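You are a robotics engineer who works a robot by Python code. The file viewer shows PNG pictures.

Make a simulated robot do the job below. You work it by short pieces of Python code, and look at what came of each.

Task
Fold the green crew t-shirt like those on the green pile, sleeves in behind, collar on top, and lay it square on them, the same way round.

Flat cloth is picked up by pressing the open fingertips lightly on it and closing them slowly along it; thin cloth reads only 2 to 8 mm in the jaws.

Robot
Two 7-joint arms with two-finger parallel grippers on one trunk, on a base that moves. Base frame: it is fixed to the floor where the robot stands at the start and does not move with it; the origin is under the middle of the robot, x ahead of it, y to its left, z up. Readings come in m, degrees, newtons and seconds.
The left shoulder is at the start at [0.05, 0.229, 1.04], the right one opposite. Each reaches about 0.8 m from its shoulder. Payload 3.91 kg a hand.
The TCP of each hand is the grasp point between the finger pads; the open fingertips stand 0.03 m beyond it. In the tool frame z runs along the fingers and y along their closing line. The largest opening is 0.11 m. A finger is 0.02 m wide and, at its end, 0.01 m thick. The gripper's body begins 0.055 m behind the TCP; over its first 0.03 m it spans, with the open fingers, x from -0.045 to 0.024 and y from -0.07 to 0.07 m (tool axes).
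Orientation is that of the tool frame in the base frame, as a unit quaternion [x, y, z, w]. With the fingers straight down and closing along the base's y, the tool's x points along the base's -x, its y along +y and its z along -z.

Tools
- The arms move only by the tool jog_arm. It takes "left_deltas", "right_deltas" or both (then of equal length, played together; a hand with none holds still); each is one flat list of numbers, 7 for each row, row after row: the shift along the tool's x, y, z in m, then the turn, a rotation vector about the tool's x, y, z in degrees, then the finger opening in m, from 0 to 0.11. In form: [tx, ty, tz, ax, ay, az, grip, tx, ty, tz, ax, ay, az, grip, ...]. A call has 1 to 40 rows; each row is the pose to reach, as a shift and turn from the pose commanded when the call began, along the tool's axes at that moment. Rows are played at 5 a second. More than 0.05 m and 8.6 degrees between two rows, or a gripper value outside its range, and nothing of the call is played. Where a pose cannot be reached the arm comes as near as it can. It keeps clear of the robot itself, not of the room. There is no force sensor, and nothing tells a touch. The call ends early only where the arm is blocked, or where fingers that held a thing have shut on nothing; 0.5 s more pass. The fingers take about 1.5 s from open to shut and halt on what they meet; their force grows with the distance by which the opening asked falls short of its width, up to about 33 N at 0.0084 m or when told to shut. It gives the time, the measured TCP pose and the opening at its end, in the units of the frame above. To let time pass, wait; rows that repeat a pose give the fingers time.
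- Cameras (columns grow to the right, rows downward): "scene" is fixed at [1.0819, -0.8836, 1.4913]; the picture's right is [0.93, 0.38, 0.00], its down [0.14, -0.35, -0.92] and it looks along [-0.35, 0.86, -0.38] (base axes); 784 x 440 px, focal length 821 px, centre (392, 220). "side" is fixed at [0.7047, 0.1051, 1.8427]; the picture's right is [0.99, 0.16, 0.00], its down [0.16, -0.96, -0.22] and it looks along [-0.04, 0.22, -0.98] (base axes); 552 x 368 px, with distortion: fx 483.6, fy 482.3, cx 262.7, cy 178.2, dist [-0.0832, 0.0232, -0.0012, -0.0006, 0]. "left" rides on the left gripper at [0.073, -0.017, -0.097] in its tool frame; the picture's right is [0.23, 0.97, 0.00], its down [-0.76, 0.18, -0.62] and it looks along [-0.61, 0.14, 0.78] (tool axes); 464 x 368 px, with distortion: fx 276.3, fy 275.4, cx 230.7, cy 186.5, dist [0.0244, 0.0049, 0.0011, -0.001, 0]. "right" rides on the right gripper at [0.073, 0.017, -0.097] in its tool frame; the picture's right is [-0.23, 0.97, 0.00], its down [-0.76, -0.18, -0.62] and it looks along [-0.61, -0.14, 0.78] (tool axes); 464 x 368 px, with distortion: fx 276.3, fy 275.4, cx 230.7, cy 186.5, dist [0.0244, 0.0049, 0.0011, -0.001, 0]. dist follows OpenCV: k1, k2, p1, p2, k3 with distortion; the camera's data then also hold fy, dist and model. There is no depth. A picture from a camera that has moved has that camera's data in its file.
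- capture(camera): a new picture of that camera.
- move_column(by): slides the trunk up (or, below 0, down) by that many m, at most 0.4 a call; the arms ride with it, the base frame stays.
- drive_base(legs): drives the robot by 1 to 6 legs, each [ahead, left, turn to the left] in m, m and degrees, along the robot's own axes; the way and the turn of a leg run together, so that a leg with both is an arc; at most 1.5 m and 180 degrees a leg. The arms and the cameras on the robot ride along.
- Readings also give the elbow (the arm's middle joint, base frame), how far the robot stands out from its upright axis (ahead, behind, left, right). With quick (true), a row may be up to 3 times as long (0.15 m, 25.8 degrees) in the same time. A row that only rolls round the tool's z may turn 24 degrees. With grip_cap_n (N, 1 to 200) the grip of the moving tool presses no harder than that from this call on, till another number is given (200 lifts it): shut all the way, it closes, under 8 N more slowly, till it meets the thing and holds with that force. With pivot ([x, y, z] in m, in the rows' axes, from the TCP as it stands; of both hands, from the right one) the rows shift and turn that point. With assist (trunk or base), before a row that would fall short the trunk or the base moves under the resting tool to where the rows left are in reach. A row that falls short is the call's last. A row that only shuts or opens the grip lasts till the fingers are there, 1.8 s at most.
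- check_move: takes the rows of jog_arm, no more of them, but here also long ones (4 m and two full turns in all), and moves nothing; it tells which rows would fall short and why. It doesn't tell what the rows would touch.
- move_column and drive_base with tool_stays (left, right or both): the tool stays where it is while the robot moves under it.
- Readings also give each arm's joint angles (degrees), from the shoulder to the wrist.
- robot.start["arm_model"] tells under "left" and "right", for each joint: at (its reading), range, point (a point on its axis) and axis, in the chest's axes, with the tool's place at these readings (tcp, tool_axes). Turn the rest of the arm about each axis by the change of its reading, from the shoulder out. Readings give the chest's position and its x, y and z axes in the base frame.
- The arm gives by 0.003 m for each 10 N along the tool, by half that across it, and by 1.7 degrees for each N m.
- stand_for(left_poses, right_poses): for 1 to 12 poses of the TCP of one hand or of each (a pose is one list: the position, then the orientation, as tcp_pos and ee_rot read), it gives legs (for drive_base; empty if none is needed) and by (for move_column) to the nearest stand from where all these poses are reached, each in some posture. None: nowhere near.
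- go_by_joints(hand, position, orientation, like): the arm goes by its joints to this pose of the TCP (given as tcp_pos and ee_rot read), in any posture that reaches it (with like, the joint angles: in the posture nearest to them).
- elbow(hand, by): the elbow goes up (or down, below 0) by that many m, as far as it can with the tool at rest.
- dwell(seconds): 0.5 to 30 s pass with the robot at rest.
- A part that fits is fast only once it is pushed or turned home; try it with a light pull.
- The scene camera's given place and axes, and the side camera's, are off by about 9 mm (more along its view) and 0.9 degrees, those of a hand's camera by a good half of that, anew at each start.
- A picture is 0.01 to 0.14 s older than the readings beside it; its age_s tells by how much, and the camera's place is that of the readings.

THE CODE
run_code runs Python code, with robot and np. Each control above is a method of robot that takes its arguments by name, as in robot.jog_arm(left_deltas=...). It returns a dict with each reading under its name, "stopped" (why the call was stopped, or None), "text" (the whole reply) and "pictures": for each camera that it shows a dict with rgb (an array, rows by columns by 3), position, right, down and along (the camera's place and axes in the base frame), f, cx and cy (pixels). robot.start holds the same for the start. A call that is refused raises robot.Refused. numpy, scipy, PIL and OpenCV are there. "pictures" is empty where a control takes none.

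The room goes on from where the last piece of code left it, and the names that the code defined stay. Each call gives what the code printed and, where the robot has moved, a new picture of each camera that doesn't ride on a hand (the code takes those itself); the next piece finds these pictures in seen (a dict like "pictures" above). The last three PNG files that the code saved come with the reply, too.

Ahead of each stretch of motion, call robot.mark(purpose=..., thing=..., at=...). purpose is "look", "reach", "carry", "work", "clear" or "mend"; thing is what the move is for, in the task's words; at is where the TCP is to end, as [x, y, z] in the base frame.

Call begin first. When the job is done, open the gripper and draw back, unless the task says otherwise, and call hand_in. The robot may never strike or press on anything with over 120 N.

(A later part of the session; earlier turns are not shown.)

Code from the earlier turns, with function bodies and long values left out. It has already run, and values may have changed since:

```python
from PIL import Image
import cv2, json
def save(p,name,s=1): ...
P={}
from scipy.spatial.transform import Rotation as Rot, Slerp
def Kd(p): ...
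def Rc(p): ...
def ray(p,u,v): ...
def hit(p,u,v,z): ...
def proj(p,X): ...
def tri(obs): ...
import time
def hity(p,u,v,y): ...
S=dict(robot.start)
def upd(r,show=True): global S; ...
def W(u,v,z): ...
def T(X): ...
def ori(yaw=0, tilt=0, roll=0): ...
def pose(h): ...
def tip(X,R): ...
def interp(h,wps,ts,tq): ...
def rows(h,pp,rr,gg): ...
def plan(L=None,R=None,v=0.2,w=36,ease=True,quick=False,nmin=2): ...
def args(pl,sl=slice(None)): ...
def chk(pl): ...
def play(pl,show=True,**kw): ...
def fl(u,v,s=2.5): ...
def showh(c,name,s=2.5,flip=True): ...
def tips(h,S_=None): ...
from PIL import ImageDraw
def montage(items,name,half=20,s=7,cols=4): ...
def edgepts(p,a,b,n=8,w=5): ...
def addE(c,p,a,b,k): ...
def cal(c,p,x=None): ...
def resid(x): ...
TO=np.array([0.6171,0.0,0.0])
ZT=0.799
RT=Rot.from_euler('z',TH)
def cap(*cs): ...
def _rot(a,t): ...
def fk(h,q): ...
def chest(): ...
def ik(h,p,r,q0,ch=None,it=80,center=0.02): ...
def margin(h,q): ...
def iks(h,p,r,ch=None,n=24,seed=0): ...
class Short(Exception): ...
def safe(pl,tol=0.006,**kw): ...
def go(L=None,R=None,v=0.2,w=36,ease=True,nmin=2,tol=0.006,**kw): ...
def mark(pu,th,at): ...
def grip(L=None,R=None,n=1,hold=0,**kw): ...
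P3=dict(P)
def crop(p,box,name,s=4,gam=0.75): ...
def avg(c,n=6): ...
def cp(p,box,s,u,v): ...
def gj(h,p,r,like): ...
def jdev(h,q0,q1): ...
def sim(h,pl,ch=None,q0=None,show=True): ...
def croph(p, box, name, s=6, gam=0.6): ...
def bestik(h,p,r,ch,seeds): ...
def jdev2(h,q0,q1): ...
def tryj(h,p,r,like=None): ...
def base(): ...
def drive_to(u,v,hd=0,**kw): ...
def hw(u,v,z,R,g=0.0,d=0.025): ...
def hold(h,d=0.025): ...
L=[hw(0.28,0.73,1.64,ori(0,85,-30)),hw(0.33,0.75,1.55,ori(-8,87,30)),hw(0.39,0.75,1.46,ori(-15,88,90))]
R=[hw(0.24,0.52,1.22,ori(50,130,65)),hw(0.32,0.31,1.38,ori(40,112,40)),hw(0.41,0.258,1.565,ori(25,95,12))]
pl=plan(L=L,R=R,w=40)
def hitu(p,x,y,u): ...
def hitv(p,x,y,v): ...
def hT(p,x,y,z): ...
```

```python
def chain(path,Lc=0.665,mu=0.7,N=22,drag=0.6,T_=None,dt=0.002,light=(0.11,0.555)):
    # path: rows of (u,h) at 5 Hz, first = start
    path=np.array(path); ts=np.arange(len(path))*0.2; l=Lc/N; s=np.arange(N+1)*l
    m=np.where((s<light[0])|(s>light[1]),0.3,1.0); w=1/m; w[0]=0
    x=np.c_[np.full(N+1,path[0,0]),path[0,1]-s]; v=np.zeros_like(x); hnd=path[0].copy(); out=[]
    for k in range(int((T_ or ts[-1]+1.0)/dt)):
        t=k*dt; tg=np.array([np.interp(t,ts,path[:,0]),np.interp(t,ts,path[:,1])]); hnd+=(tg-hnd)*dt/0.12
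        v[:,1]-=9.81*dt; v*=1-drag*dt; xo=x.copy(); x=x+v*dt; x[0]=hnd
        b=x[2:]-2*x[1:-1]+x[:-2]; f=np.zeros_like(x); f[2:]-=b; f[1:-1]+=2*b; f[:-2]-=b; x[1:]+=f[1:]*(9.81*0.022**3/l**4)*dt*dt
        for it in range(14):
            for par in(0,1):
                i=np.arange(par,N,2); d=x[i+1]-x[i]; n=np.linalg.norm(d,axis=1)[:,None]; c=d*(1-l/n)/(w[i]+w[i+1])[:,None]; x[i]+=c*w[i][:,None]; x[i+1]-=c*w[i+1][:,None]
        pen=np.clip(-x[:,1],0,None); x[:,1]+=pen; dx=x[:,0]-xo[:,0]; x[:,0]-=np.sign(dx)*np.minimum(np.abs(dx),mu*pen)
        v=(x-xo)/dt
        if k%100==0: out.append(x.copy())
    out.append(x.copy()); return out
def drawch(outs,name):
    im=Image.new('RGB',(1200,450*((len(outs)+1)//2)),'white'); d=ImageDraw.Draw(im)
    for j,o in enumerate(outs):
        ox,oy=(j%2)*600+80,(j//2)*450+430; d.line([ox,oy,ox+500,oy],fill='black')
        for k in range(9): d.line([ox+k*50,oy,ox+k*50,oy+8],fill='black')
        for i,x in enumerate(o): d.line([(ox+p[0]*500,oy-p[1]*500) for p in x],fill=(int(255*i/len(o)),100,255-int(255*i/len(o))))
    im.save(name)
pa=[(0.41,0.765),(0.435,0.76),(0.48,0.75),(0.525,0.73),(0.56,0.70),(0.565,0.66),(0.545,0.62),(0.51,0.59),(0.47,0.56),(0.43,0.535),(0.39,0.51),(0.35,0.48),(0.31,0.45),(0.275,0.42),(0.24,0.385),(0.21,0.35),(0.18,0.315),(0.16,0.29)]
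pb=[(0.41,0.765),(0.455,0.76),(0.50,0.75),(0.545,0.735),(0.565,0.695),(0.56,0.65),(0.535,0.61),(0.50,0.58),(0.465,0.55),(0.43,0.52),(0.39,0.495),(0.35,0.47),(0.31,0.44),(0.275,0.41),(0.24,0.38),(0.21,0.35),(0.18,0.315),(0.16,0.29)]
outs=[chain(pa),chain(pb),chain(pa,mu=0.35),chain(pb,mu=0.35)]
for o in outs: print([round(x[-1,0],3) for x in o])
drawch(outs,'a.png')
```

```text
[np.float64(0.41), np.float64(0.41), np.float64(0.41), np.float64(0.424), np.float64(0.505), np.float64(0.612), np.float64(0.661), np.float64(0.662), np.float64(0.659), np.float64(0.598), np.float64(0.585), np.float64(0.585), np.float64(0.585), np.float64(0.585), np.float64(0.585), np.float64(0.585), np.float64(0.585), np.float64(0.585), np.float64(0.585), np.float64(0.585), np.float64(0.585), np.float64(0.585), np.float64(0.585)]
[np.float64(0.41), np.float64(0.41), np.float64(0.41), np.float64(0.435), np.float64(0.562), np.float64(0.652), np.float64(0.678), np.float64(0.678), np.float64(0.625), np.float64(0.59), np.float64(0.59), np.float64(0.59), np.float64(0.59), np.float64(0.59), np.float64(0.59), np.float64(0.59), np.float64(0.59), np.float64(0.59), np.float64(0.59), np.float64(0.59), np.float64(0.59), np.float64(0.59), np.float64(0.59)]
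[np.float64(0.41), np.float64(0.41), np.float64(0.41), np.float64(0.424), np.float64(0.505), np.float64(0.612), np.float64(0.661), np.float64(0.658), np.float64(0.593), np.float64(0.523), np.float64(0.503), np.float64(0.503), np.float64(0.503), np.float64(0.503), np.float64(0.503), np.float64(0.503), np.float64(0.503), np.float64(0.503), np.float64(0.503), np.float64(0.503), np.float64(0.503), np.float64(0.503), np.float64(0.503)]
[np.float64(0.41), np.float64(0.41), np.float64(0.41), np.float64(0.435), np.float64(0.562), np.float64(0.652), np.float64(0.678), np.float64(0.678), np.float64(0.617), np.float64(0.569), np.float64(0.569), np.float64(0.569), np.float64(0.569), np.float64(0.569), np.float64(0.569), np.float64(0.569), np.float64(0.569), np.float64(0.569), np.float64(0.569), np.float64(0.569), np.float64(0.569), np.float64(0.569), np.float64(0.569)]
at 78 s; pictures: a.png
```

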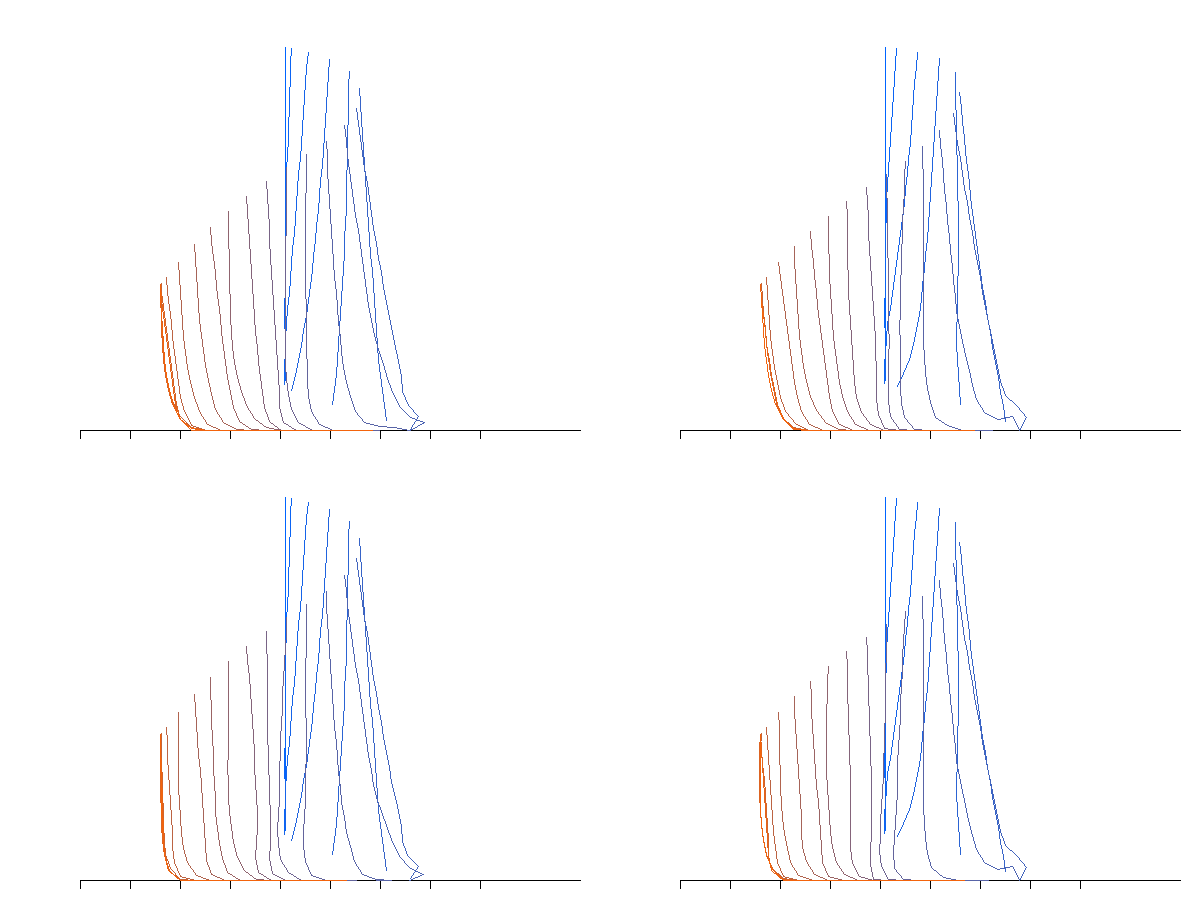

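```python
def mk(h,holds,oris,g=0.0,d=0.025):
    rr=Rot.concatenate(oris); pp=np.array([W(*x) for x in holds])-rr.apply([0,0,d]); return (pp,rr,np.full(len(pp),g) if np.isscalar(g) else np.array(g))
def steps(pl):
    for h,(pp,rr,gg) in pl.items():
        p0,r0=pose(h); pa_=np.vstack([p0,pp]); ra=Rot.concatenate([r0,rr]); print(h,'max step',np.linalg.norm(np.diff(pa_,axis=0),axis=1).max().round(4),np.degrees((ra[:-1].inv()*ra[1:]).magnitude()).max().round(1))
pr=np.array([(0.435,0.76),(0.48,0.752),(0.523,0.735),(0.552,0.705),(0.558,0.665),(0.543,0.625),(0.515,0.59),(0.48,0.56),(0.443,0.535),(0.405,0.51),(0.368,0.483),(0.332,0.455),(0.298,0.425),(0.266,0.395),(0.237,0.365),(0.215,0.342),(0.205,0.33)])
n=len(pr); ii=np.arange(n)
uL=np.array([0.41,0.445,0.478,0.497,0.50,0.495,0.48,0.458,0.43,0.40,0.368,0.337,0.307,0.278,0.252,0.232,0.222])
vL=0.75; HR=[];HL=[]
for (u,h),ul in zip(pr,uL):
    dv=np.sqrt(0.504**2-0.105**2-(u-ul)**2); HR.append((u,vL-dv,ZT+h)); HL.append((ul,vL,ZT+h-0.105))
f=lambda xs,ys:np.interp(ii,xs,ys)
oR=[ori(a,b,c_) for a,b,c_ in zip(f([-1,3,16],[25,14,5]),f([-1,4,16],[95,95,42]),f([-1,3,16],[12,18,12]))]
oL=[ori(a,b,90) for a,b in zip(f([-1,3,16],[-15,-8,-10]),f([-1,4,16],[88,85,42]))]
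pl={'left':mk('left',HL,oL),'right':mk('right',HR,oR)}; steps(pl); chk(pl); sim('left',pl); sim('right',pl);
```

```text
left max step 0.0409 3.6
right max step 0.0459 4.5
check 17 rows: every row is in reach
0 [-32. 134.  41.  93.  38. -16.  -1.] 0.0 0.0 [0.64 0.94 1.46]
4 [-57. 141.  53.  77.  22. -20.   8.] 0.0 0.0 [0.72 0.9  1.41]
8 [-51. 136.  37.  97.  20. -25.  16.] 0.0 0.0 [0.7  0.92 1.41]
12 [-46. 128.  26. 120.  22. -33.  13.] 0.0 0.0 [0.67 0.96 1.41]
16 [-50. 129.  18. 128.  22. -36.  14.] 0.0 0.0 [0.68 0.96 1.39]
0 [ 100.   40.  -53.   73. -113.   40. -154.] 0.0 0.0 [0.67 0.07 1.33]
4 [ 107.   28.  -91.   47. -115.   12. -132.] 0.0 0.0 [0.7  0.12 1.36]
8 [ 101.   51.  -87.   93. -137.   40. -109.] 0.0 0.0 [0.63 0.03 1.32]
12 [  96.   66.  -86.  125. -133.   61. -104.] 0.0 0.0 [ 0.56 -0.01  1.3 ]
16 [  88.   70.  -86.  137. -127.   73. -101.] 0.0 0.0 [ 0.54 -0.02  1.28]
at 78 s; pictures: scene, side
```

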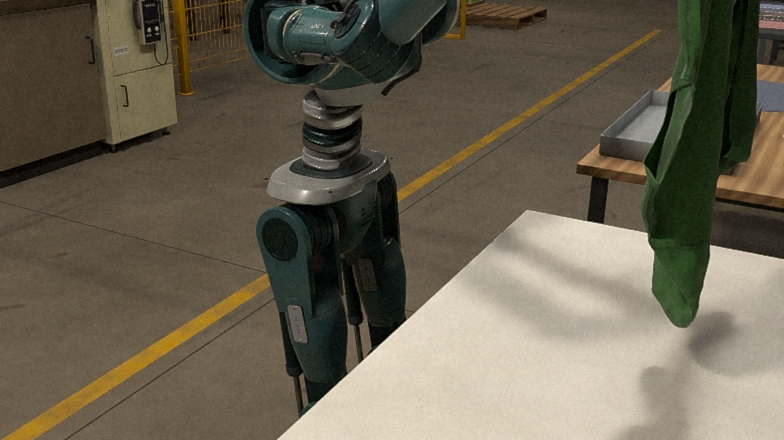

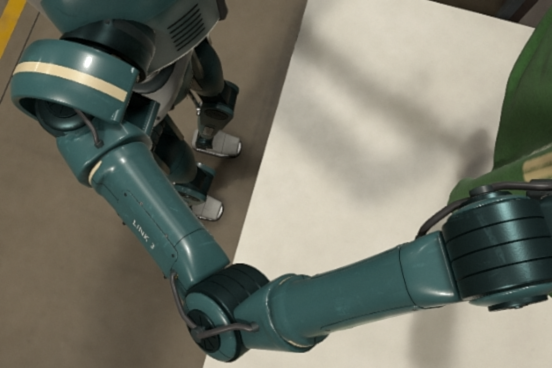

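```python
mark('work','green crew t-shirt (lay it flat, print down)',pl['right'][0][-1])
safe(pl,tol=0.015)
cap('scene','side','left','right'); crop(P['side'],(200,0,552,368),'b.png',3); crop(P['scene'],(440,100,784,440),'a.png',3)
```

```text
t 82.2 stopped None base [0.4209, 0.5144, -5.6] chest [0.4177, 0.5124, 1.2799] out [0.48, 0.3, 0.56, 0.57]
  left [0.897, 0.7294, 1.042] [0.744, 0.562, 0.218, 0.287] open 0.004 q [-54.4, 122.2, 25.3, 128.5, 26.7, -39.1, 3.8] el [0.6659, 0.9769, 1.365]
  right [0.8299, 0.237, 1.1471] [0.106, 0.927, 0.036, 0.357] open 0.0029 q [52.1, 63.0, -45.7, 136.9, -130.8, 86.0, -110.6] el [0.5472, -0.0019, 1.196]
  err left [ 0.0002  0.0008 -0.0006] 0.3 T [0.2057 0.7537 1.042 ]
  err right [-0.0001  0.0012 -0.0005] 0.3 T [0.1881 0.2571 1.1471]
   ["left joints allow a turn about the tool's z of: [220.0, -180.0]", "right joints allow a turn about the tool's z of: [320.0, -70.0]"]
at 83 s; pictures: scene, side, b.png, a.png
```

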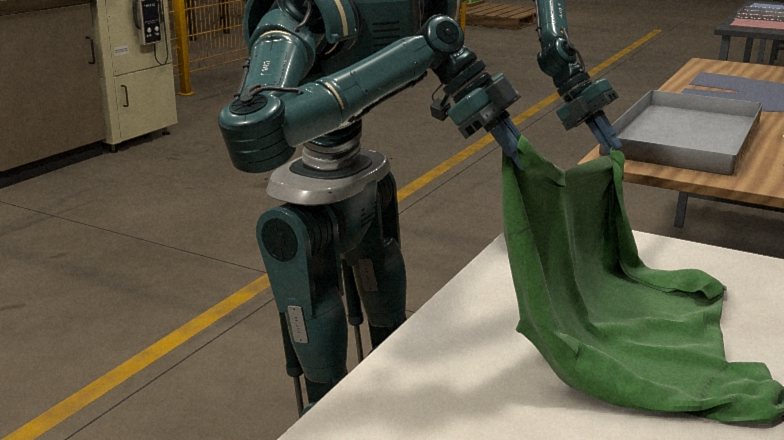

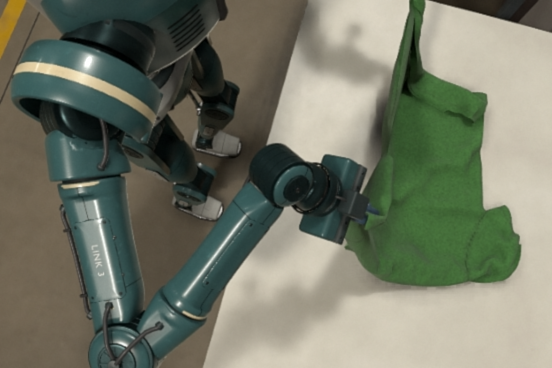

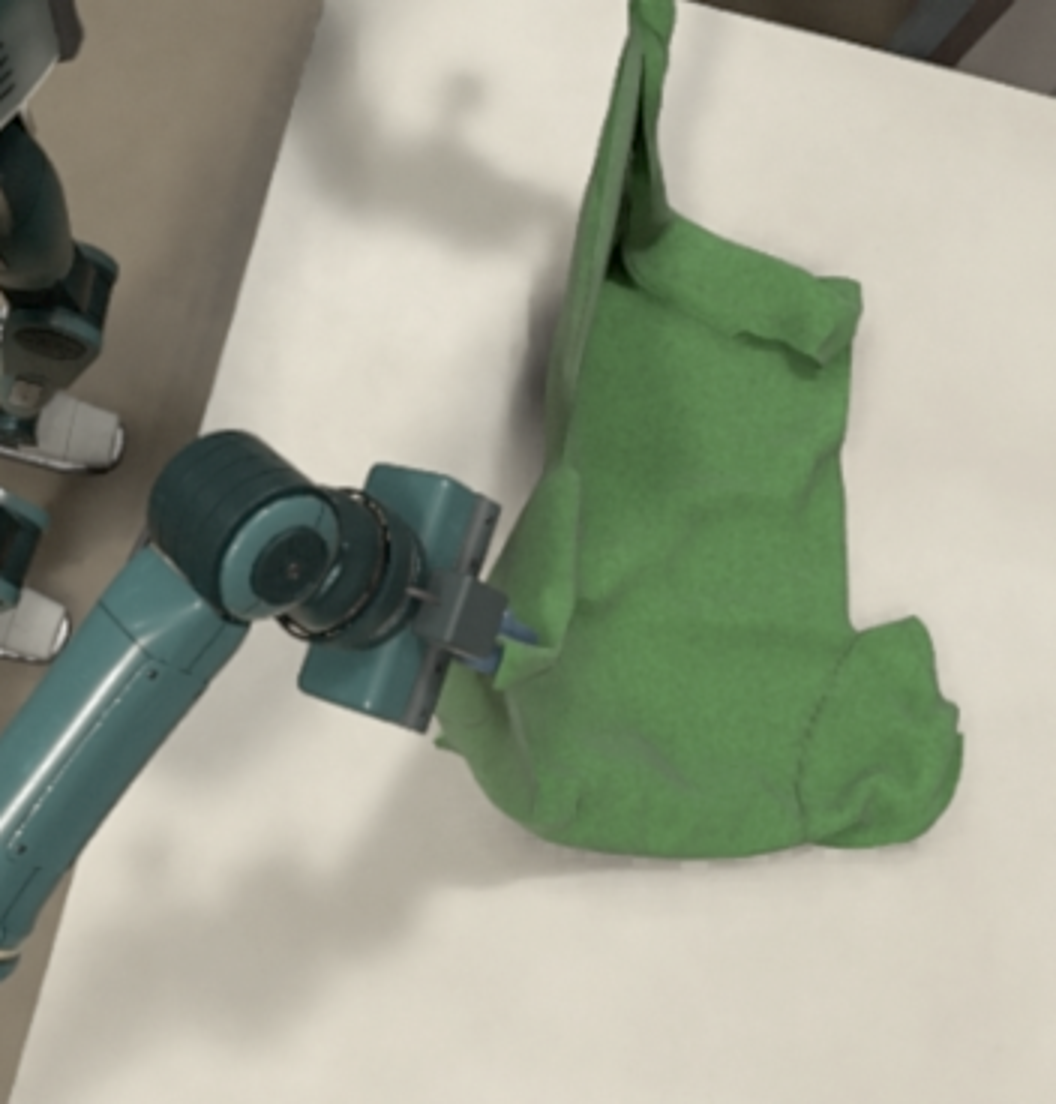

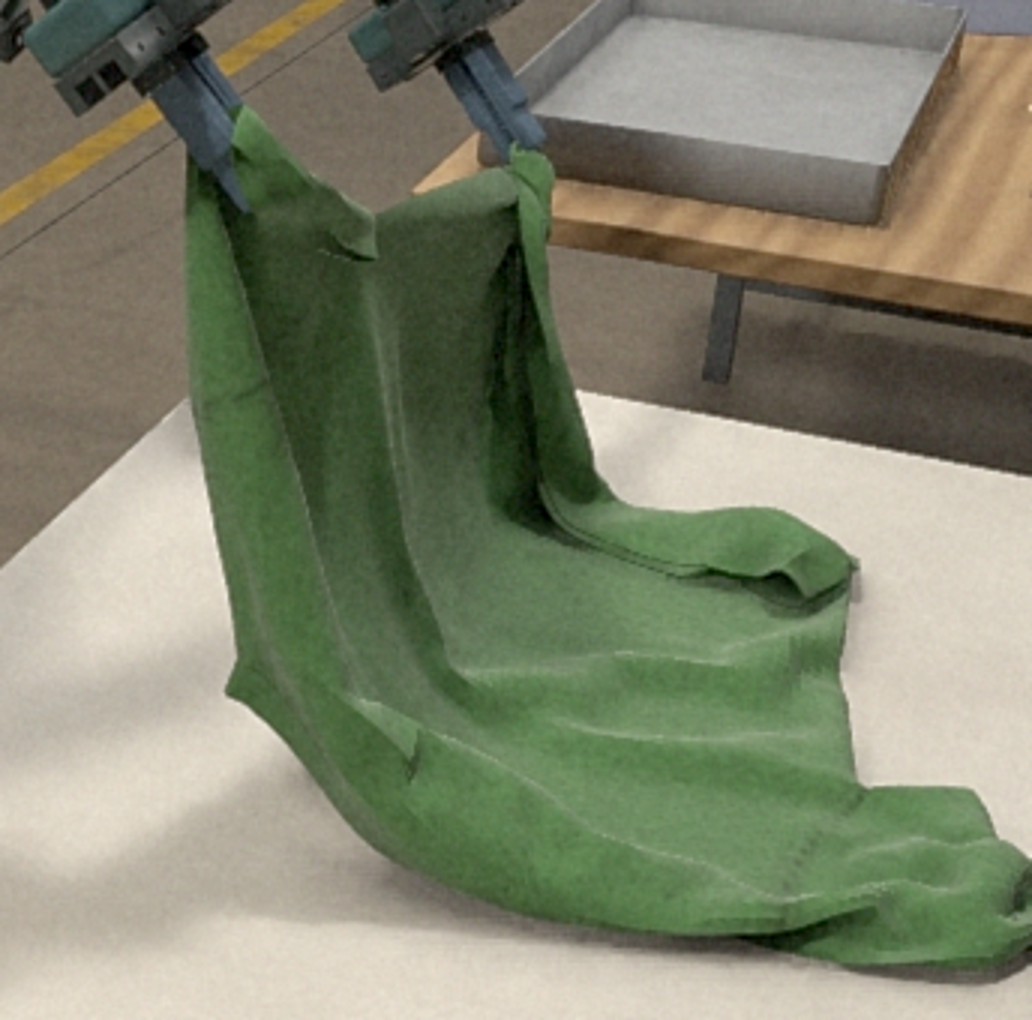

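```python
def top(p,name,z=None,ur=(-0.1,0.7),vr=(-0.05,0.9),s=1200,gam=0.8,grid=0.1,marks=(),ret=False):
    # picture as the robot sees the table: u up, v to the left
    z=ZT+0.004 if z is None else z
    Wd=int((vr[1]-vr[0])*s); Hh=int((ur[1]-ur[0])*s)
    vv,uu=np.meshgrid(vr[1]-(np.arange(Wd)+.5)/s,ur[1]-(np.arange(Hh)+.5)/s)
    X=TO+RT.apply(np.c_[uu.ravel(),vv.ravel(),np.full(uu.size,z)])
    Xc=(X-p['position'])@Rc(p).T; K,d=Kd(p); x=Xc[:,0]/Xc[:,2]; y=Xc[:,1]/Xc[:,2]; r2=x*x+y*y; k=1+d[0]*r2+d[1]*r2*r2
    xd=x*k+2*d[2]*x*y+d[3]*(r2+2*x*x); yd=y*k+d[2]*(r2+2*y*y)+2*d[3]*x*y
    mx=(K[0,0]*xd+K[0,2]); my=(K[1,1]*yd+K[1,2]); mx[Xc[:,2]<0.01]=-10
    a=cv2.remap(p['rgb'],mx.reshape(Hh,Wd).astype('f4'),my.reshape(Hh,Wd).astype('f4'),cv2.INTER_CUBIC)
    if ret: return a
    im=Image.fromarray((255*(a/255.)**gam).astype('uint8')); dr=ImageDraw.Draw(im)
    px=lambda u,v:((vr[1]-v)*s,(ur[1]-u)*s)
    for u in np.arange(np.ceil(ur[0]/grid-1e-6),ur[1]/grid+1e-6)*grid:
        dr.text((2,px(u,0)[1]-11),'u%.2f'%u,fill='red')
        for v in np.arange(np.ceil(vr[0]/grid-1e-6),vr[1]/grid+1e-6)*grid:
            x,y=px(u,v); dr.line([x-5,y,x+5,y],fill='red'); dr.line([x,y-5,x,y+5],fill='red')
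    for v in np.arange(np.ceil(vr[0]/grid-1e-6),vr[1]/grid+1e-6)*grid: dr.text((px(0,v)[0]+2,2),'v%.2f'%v,fill='red')
    for m in marks: x,y=px(*m[:2]); dr.ellipse([x-4,y-4,x+4,y+4],outline='blue',width=2)
    im.save(name)
cap('side','scene'); top(P['side'],'a.png'); top(P['scene'],'b.png')
top(P3['right'],'c.png',z=0.858,ur=(0.05,0.55),vr=(-0.55,0.05),s=1800,grid=0.05)
```

```text
at 83 s; pictures: a.png, b.png, c.png
```

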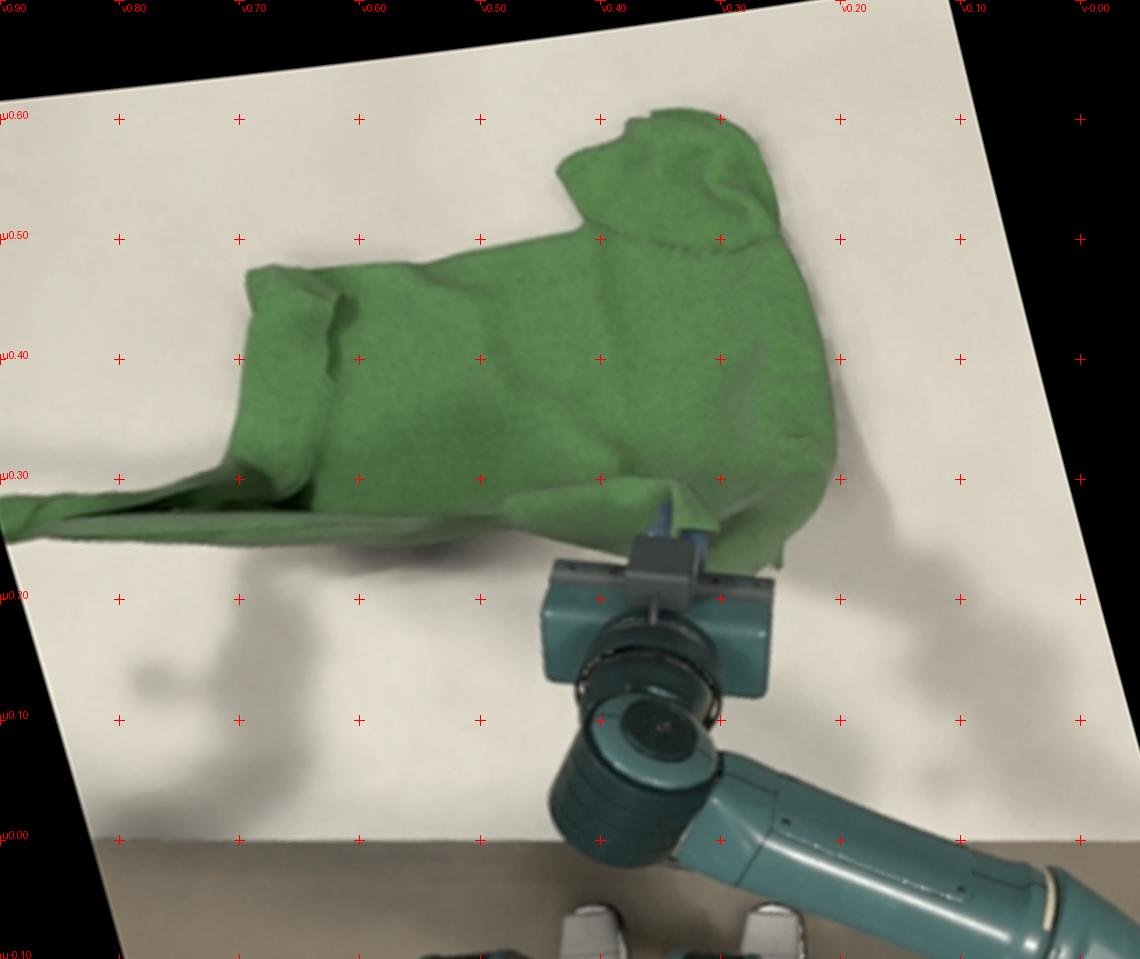

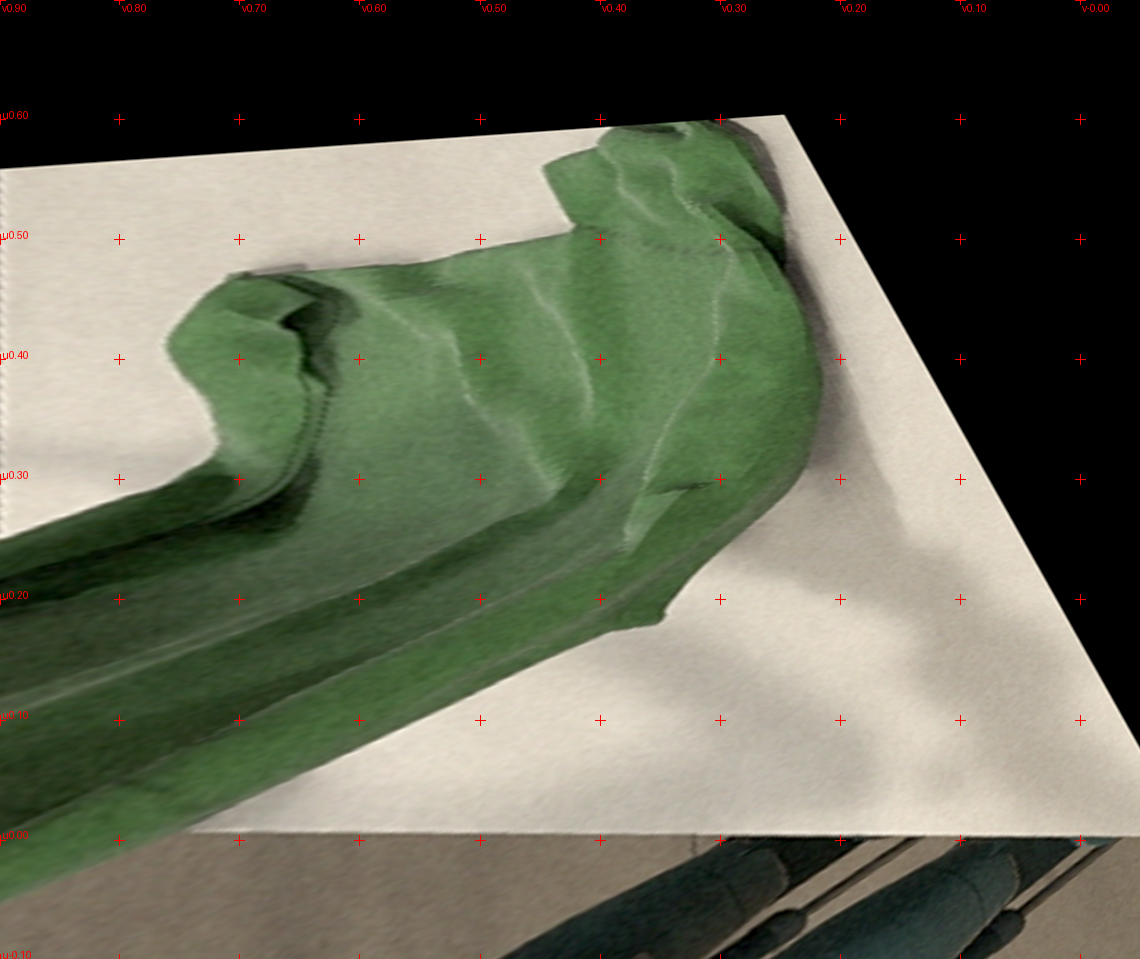

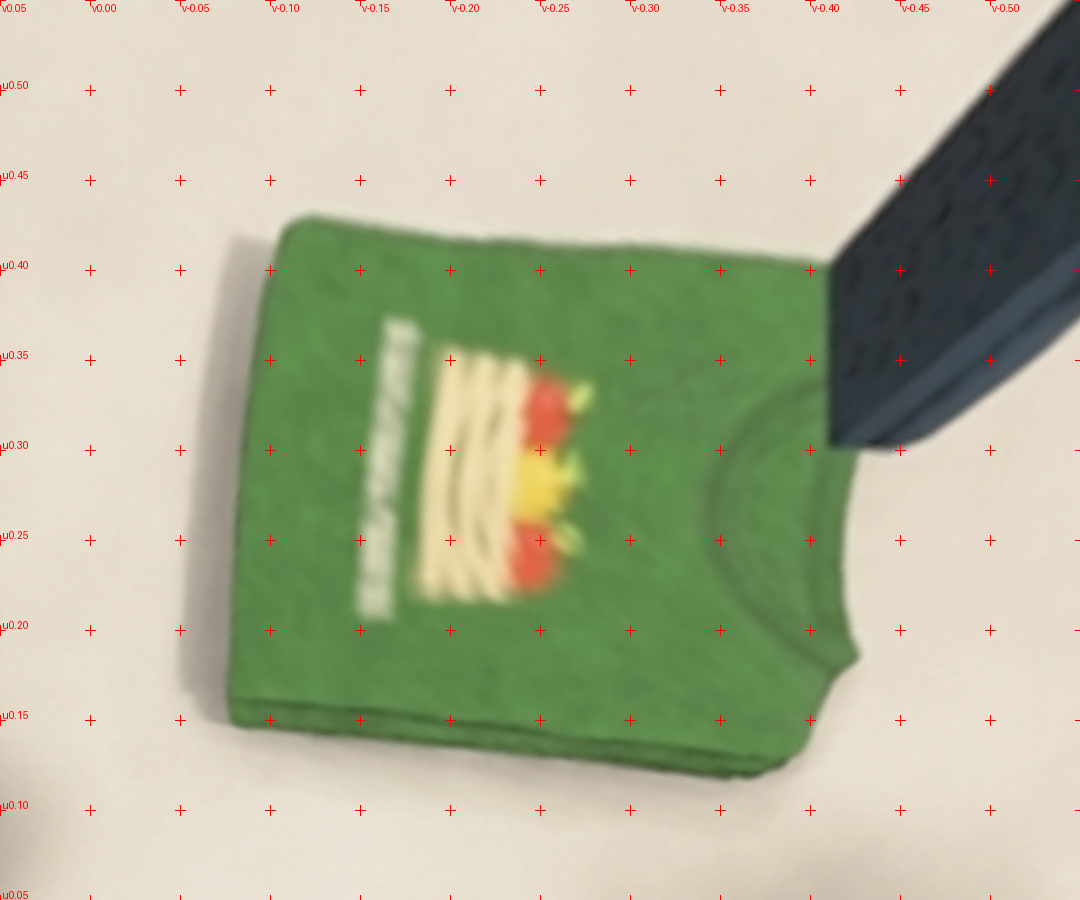

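```python
mark('work','green crew t-shirt (lay it flat, print down)',W(0.06,0.26,0.97))
upd(robot.drive_base(legs=[[-0.12,0,0]]),False)
upd(robot.move_column(by=-0.15))
print(hold('left'),hold('right'),base())
cap('side','scene','left','right'); top(P['side'],'a.png'); crop(P['scene'],(380,150,784,440),'b.png',3); showh('left','l.png',2)
```

```text
t 87.7 stopped None base [0.301, 0.524, -5.5] chest [0.298, 0.5244, 1.1305] out [0.48, 0.3, 0.56, 0.57]
  left [0.7778, 0.7419, 0.8929] [0.744, 0.563, 0.218, 0.287] open 0.004 q [-54.6, 122.1, 25.7, 128.4, 26.8, -39.2, 3.6] el [0.546, 0.9889, 1.215]
  right [0.7112, 0.2504, 0.9982] [0.105, 0.927, 0.037, 0.357] open 0.0029 q [52.3, 62.8, -45.9, 136.8, -130.9, 86.0, -110.6] el [0.4291, 0.0111, 1.047]
[0.1024 0.7513 0.8744] [0.0853 0.2601 0.9796] (array([-0.3699,  0.4899,  1.1305]), np.float64(0.1117546051093753))
at 88 s; pictures: scene, side, a.png, b.png, l.png
```

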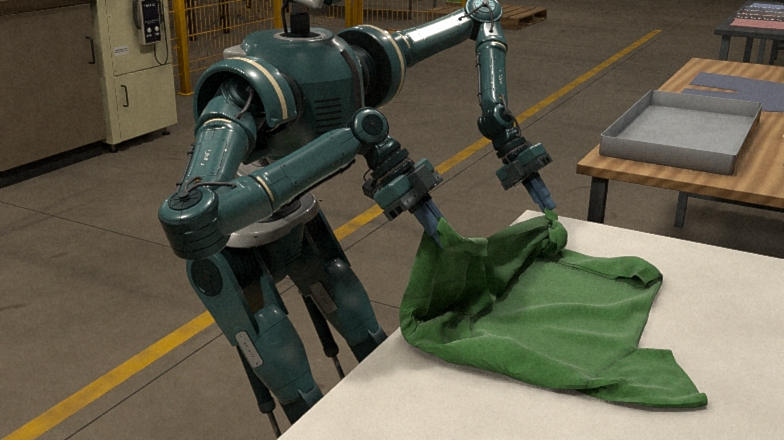

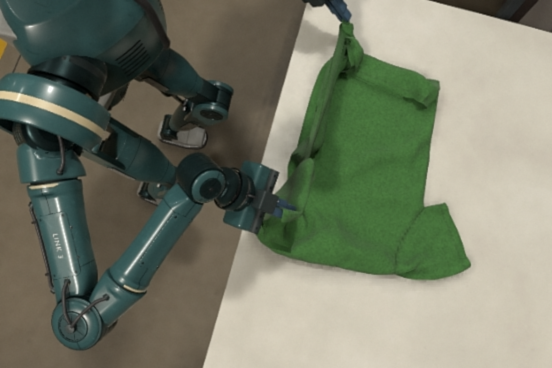

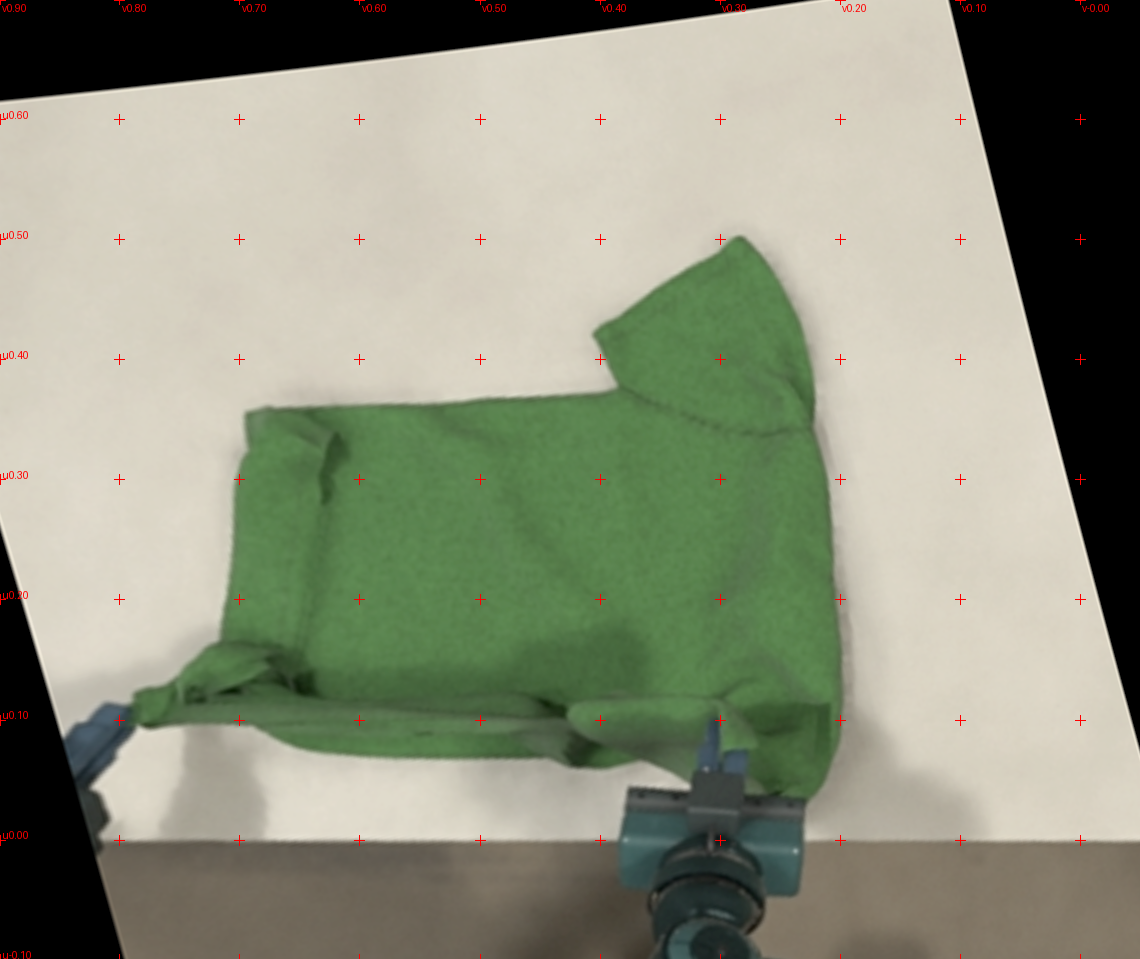

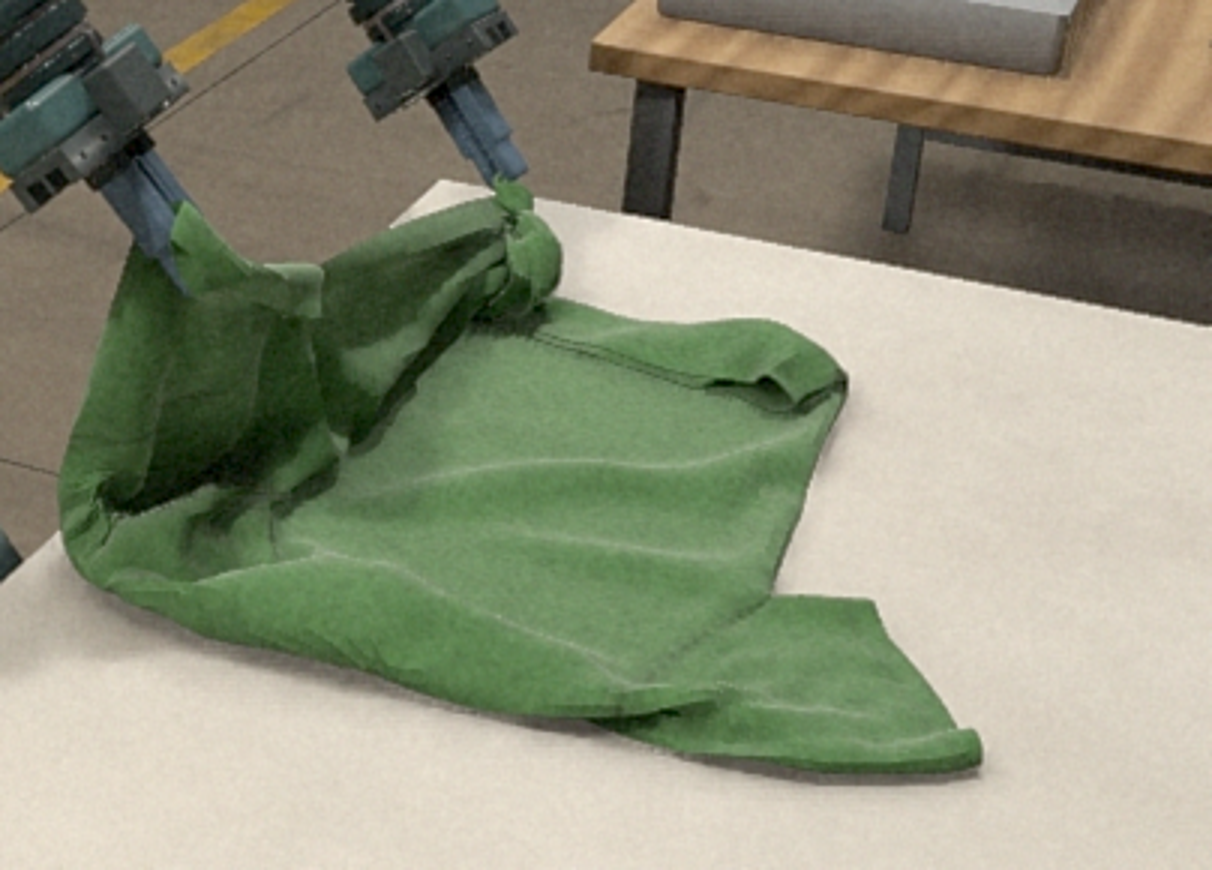

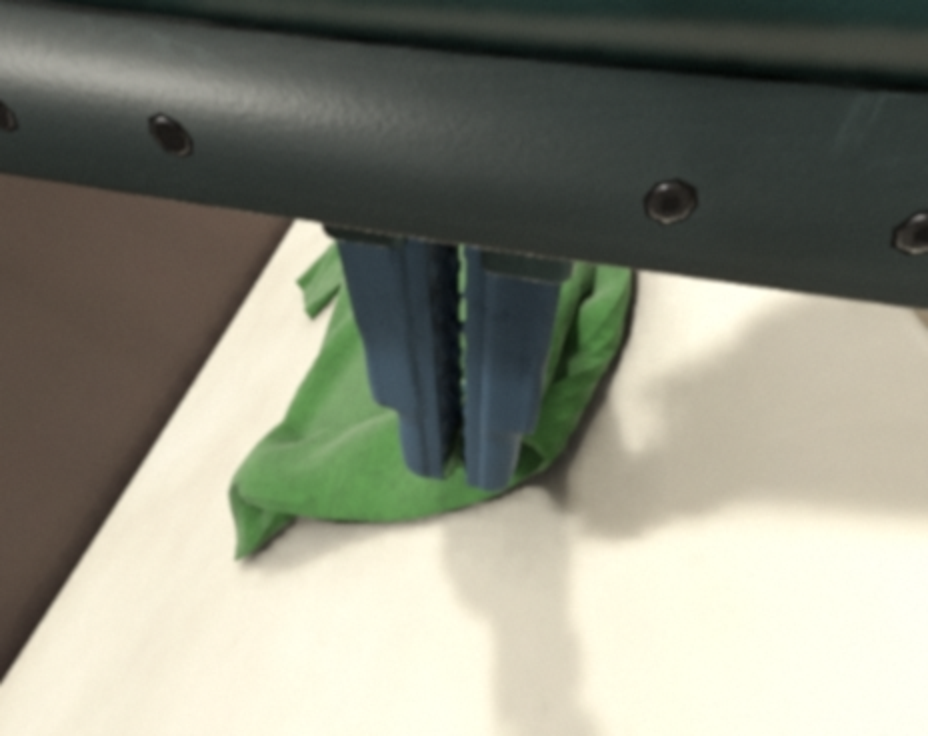

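```python
mark('work','green crew t-shirt (lay the near hem corner out)',W(-0.02,0.765,0.85))
go(L=[hw(0.04,0.758,ZT+0.065,ori(-12,34,90)),hw(-0.02,0.765,ZT+0.035,ori(-15,25,90))],R=[hw(0.055,0.268,ZT+0.175,ori(5,34,8)),hw(0.03,0.275,ZT+0.16,ori(5,25,5))],v=0.12,tol=0.01)
cap('side','scene'); crop(P['scene'],(380,150,784,440),'a.png',3)
mark('clear','green crew t-shirt (near hem corner)',W(-0.05,0.83,0.96))
grip(L=0.05)
go(L=[hw(-0.04,0.83,ZT+0.14,ori(-15,25,90),0.05)],tol=0.01)
cap('side','scene','left'); top(P['side'],'b.png'); showh('left','l.png',2)
```

```text
t 89.7 stopped None base [0.301, 0.524, -5.5] chest [0.2979, 0.5244, 1.1304] out [0.41, 0.3, 0.57, 0.55]
  left [0.6632, 0.7673, 0.8561] [0.802, 0.555, 0.125, 0.182] open 0.004 q [-41.6, 119.6, 5.2, 140.4, 37.3, -38.0, -9.3] el [0.5141, 1.0028, 1.233]
  right [0.664, 0.2701, 0.9811] [0.05, 0.975, 0.01, 0.217] open 0.0029 q [57.2, 58.5, -47.9, 137.1, -115.1, 99.7, -113.9] el [0.454, 0.0211, 1.0469]
  err left [-0.0005  0.0004 -0.0006] 0.5 T [-0.0307  0.7681  0.8561]
  err right [ 0.0002 -0.0007 -0.0006] 0.3 T [0.0197 0.2734 0.9811]
   ["left joints allow a turn about the tool's z of: [210.0, -200.0]", "right joints allow a turn about the tool's z of: [290.0, -60.0]"]
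grip 0.0497 0.0029 None 91.2
t 93.9 stopped None base [0.301, 0.524, -5.5] chest [0.2981, 0.5243, 1.1293] out [0.41, 0.3, 0.48, 0.55]
  left [0.6498, 0.8335, 0.961] [0.803, 0.555, 0.126, 0.178] open 0.0497 q [-2.3, 146.1, -28.6, 142.7, 96.2, -8.2, -60.8] el [0.416, 0.9251, 1.381]
  right [0.6639, 0.2699, 0.9815] [0.05, 0.975, 0.01, 0.217] open 0.0029 q [57.4, 58.5, -47.8, 137.2, -114.9, 99.9, -113.9] el [0.4541, 0.021, 1.0461]
  err left [-0.0005 -0.0001 -0.0007] 0.3 T [-0.0507  0.8326  0.961 ]
   ["left joints allow a turn about the tool's z of: [110.0, -240.0]"]
at 94 s; pictures: scene, side, a.png, b.png, l.png
```

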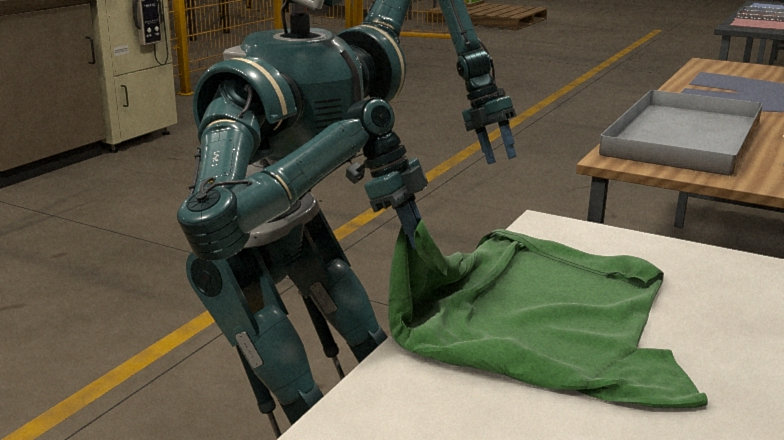

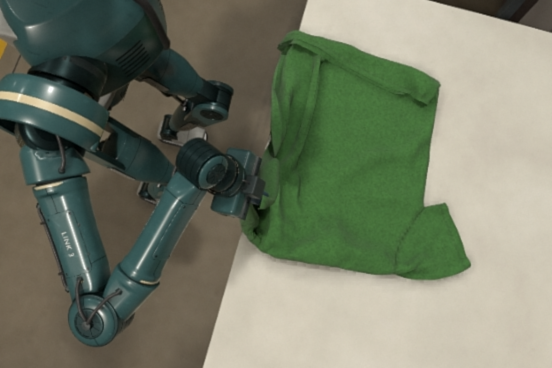

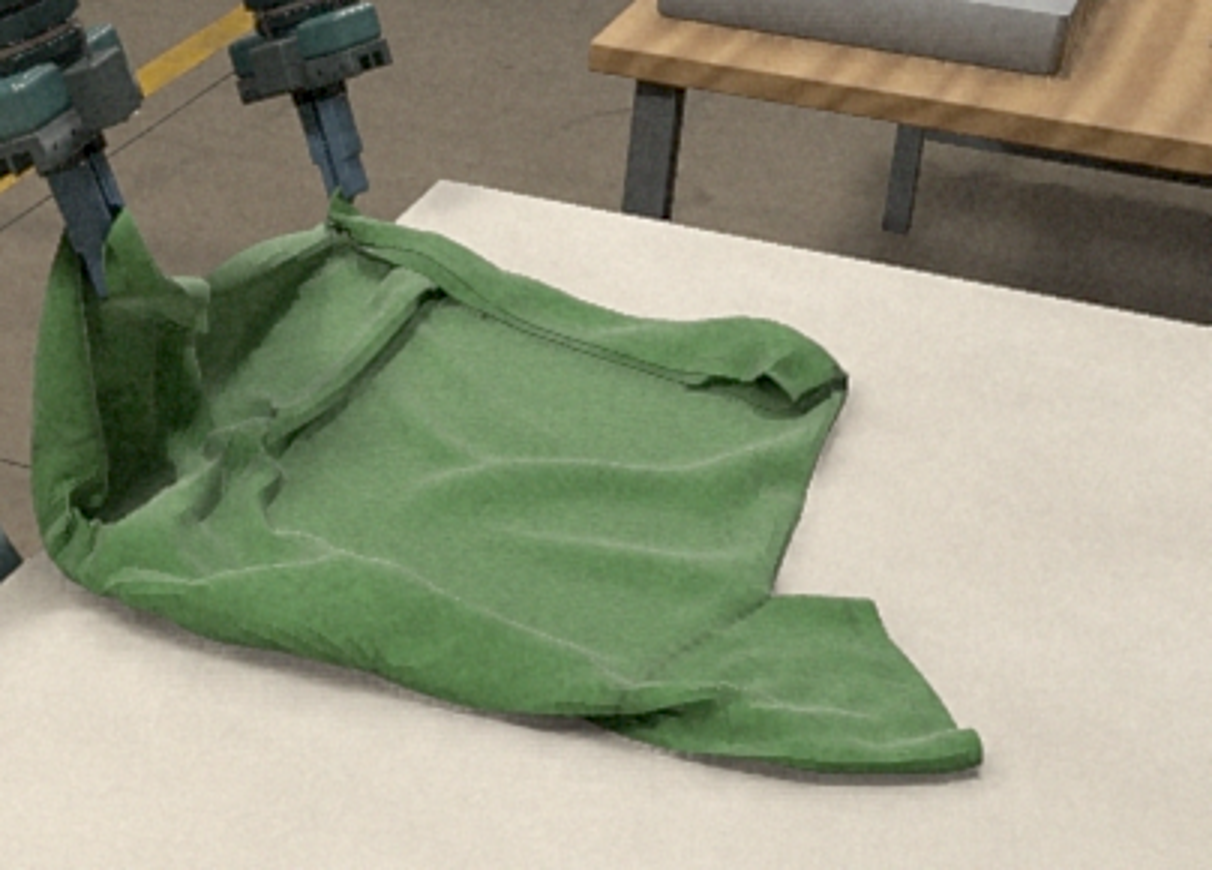

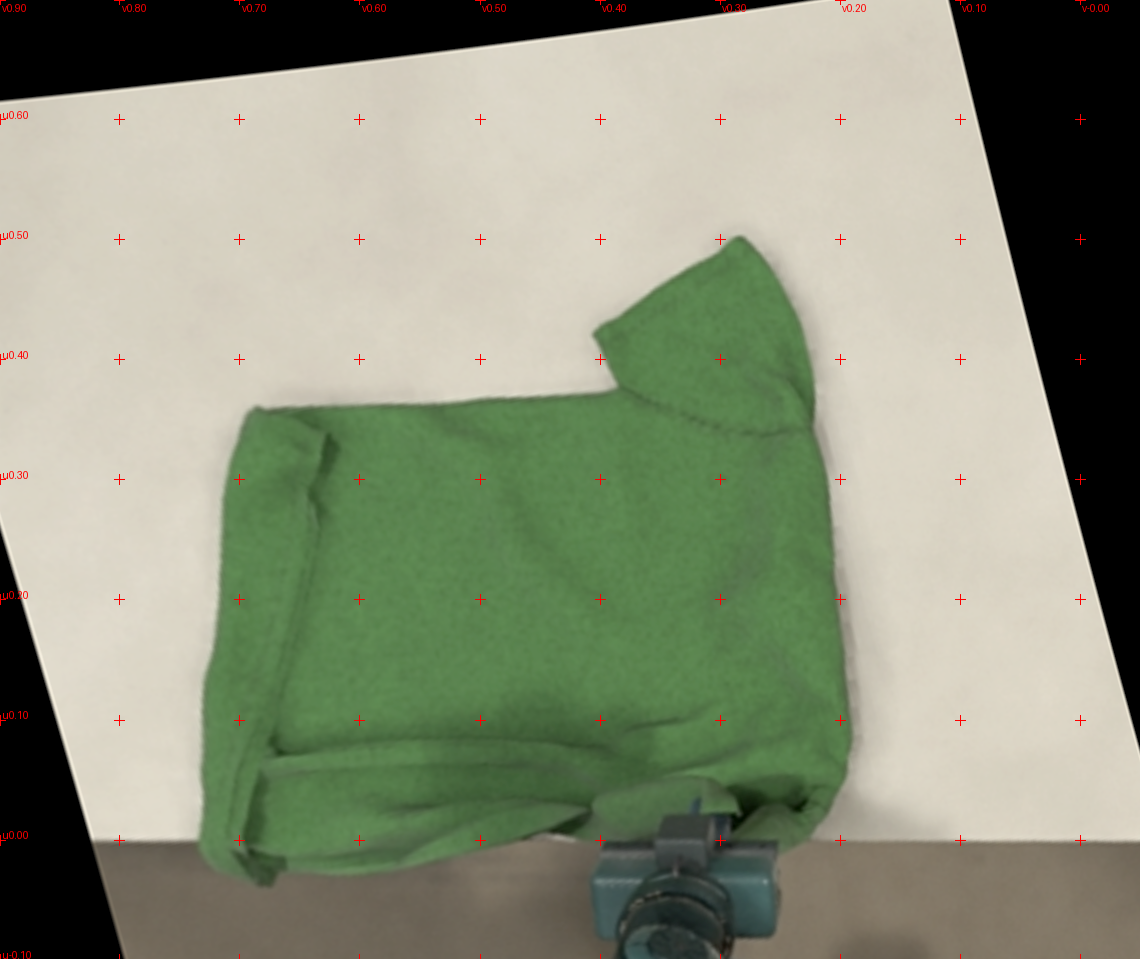

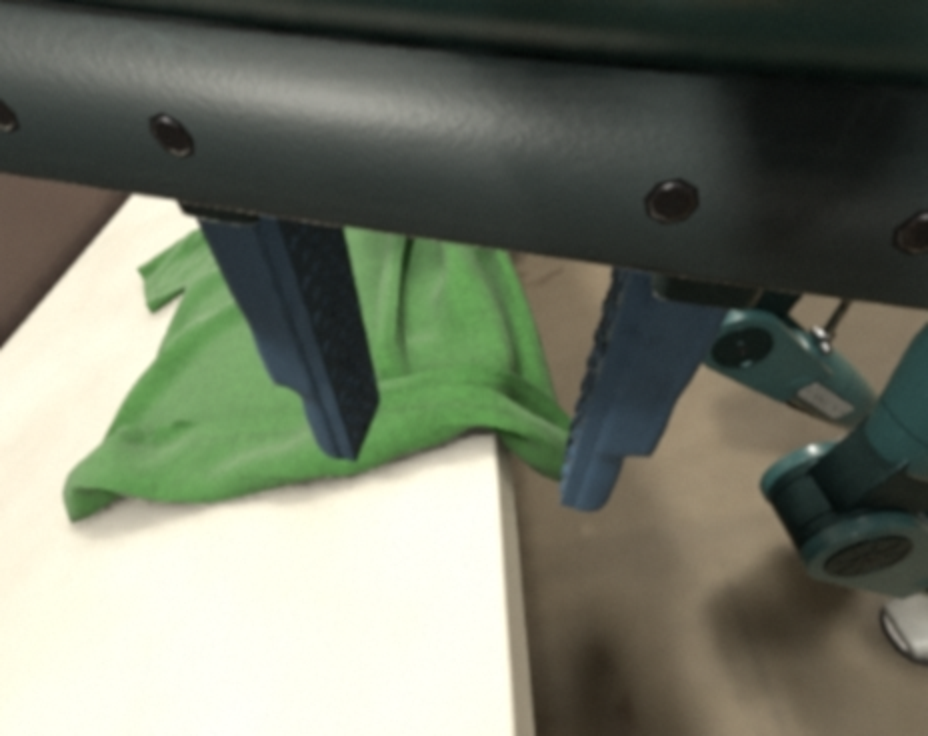

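```python
avg('scene',3); crop(P['scene'],(600,240,680,300),'a.png',12); avg('side',3); top(P['side'],'b.png',ur=(0.22,0.42),vr=(0.56,0.78),s=4500,grid=0.05,z=ZT+0.015)
q0=np.array(S['left_joint angles']); c,Rch=chest()
for roll,tilt in((90,10),(0,15),(45,10)):
    p=W(0.21,0.66,ZT+0.17); r=ori(0,tilt,roll); print(roll)
    for q,el in iks('left',p,r,n=14): print('      dev',np.round(jdev2('left',q0,q),3))
```

```text
90
   [ 93.  31. -90.  77. -95.  85. 136.] margin 30.0 elbow [0.658 0.862 1.144]
   [ 94.  31. -92.  77.  86. -84. -44.] margin 31.0 elbow [0.658 0.862 1.149]
      dev [ 0.109 -0.026]
      dev [ 0.134 -0.087]
0
   [  96.   33.  -96.   82.  -96.   79. -130.] margin 36.0 elbow [0.653 0.873 1.158]
      dev [ 0.1   -0.028]
45
at 94 s; pictures: a.png, b.png
```

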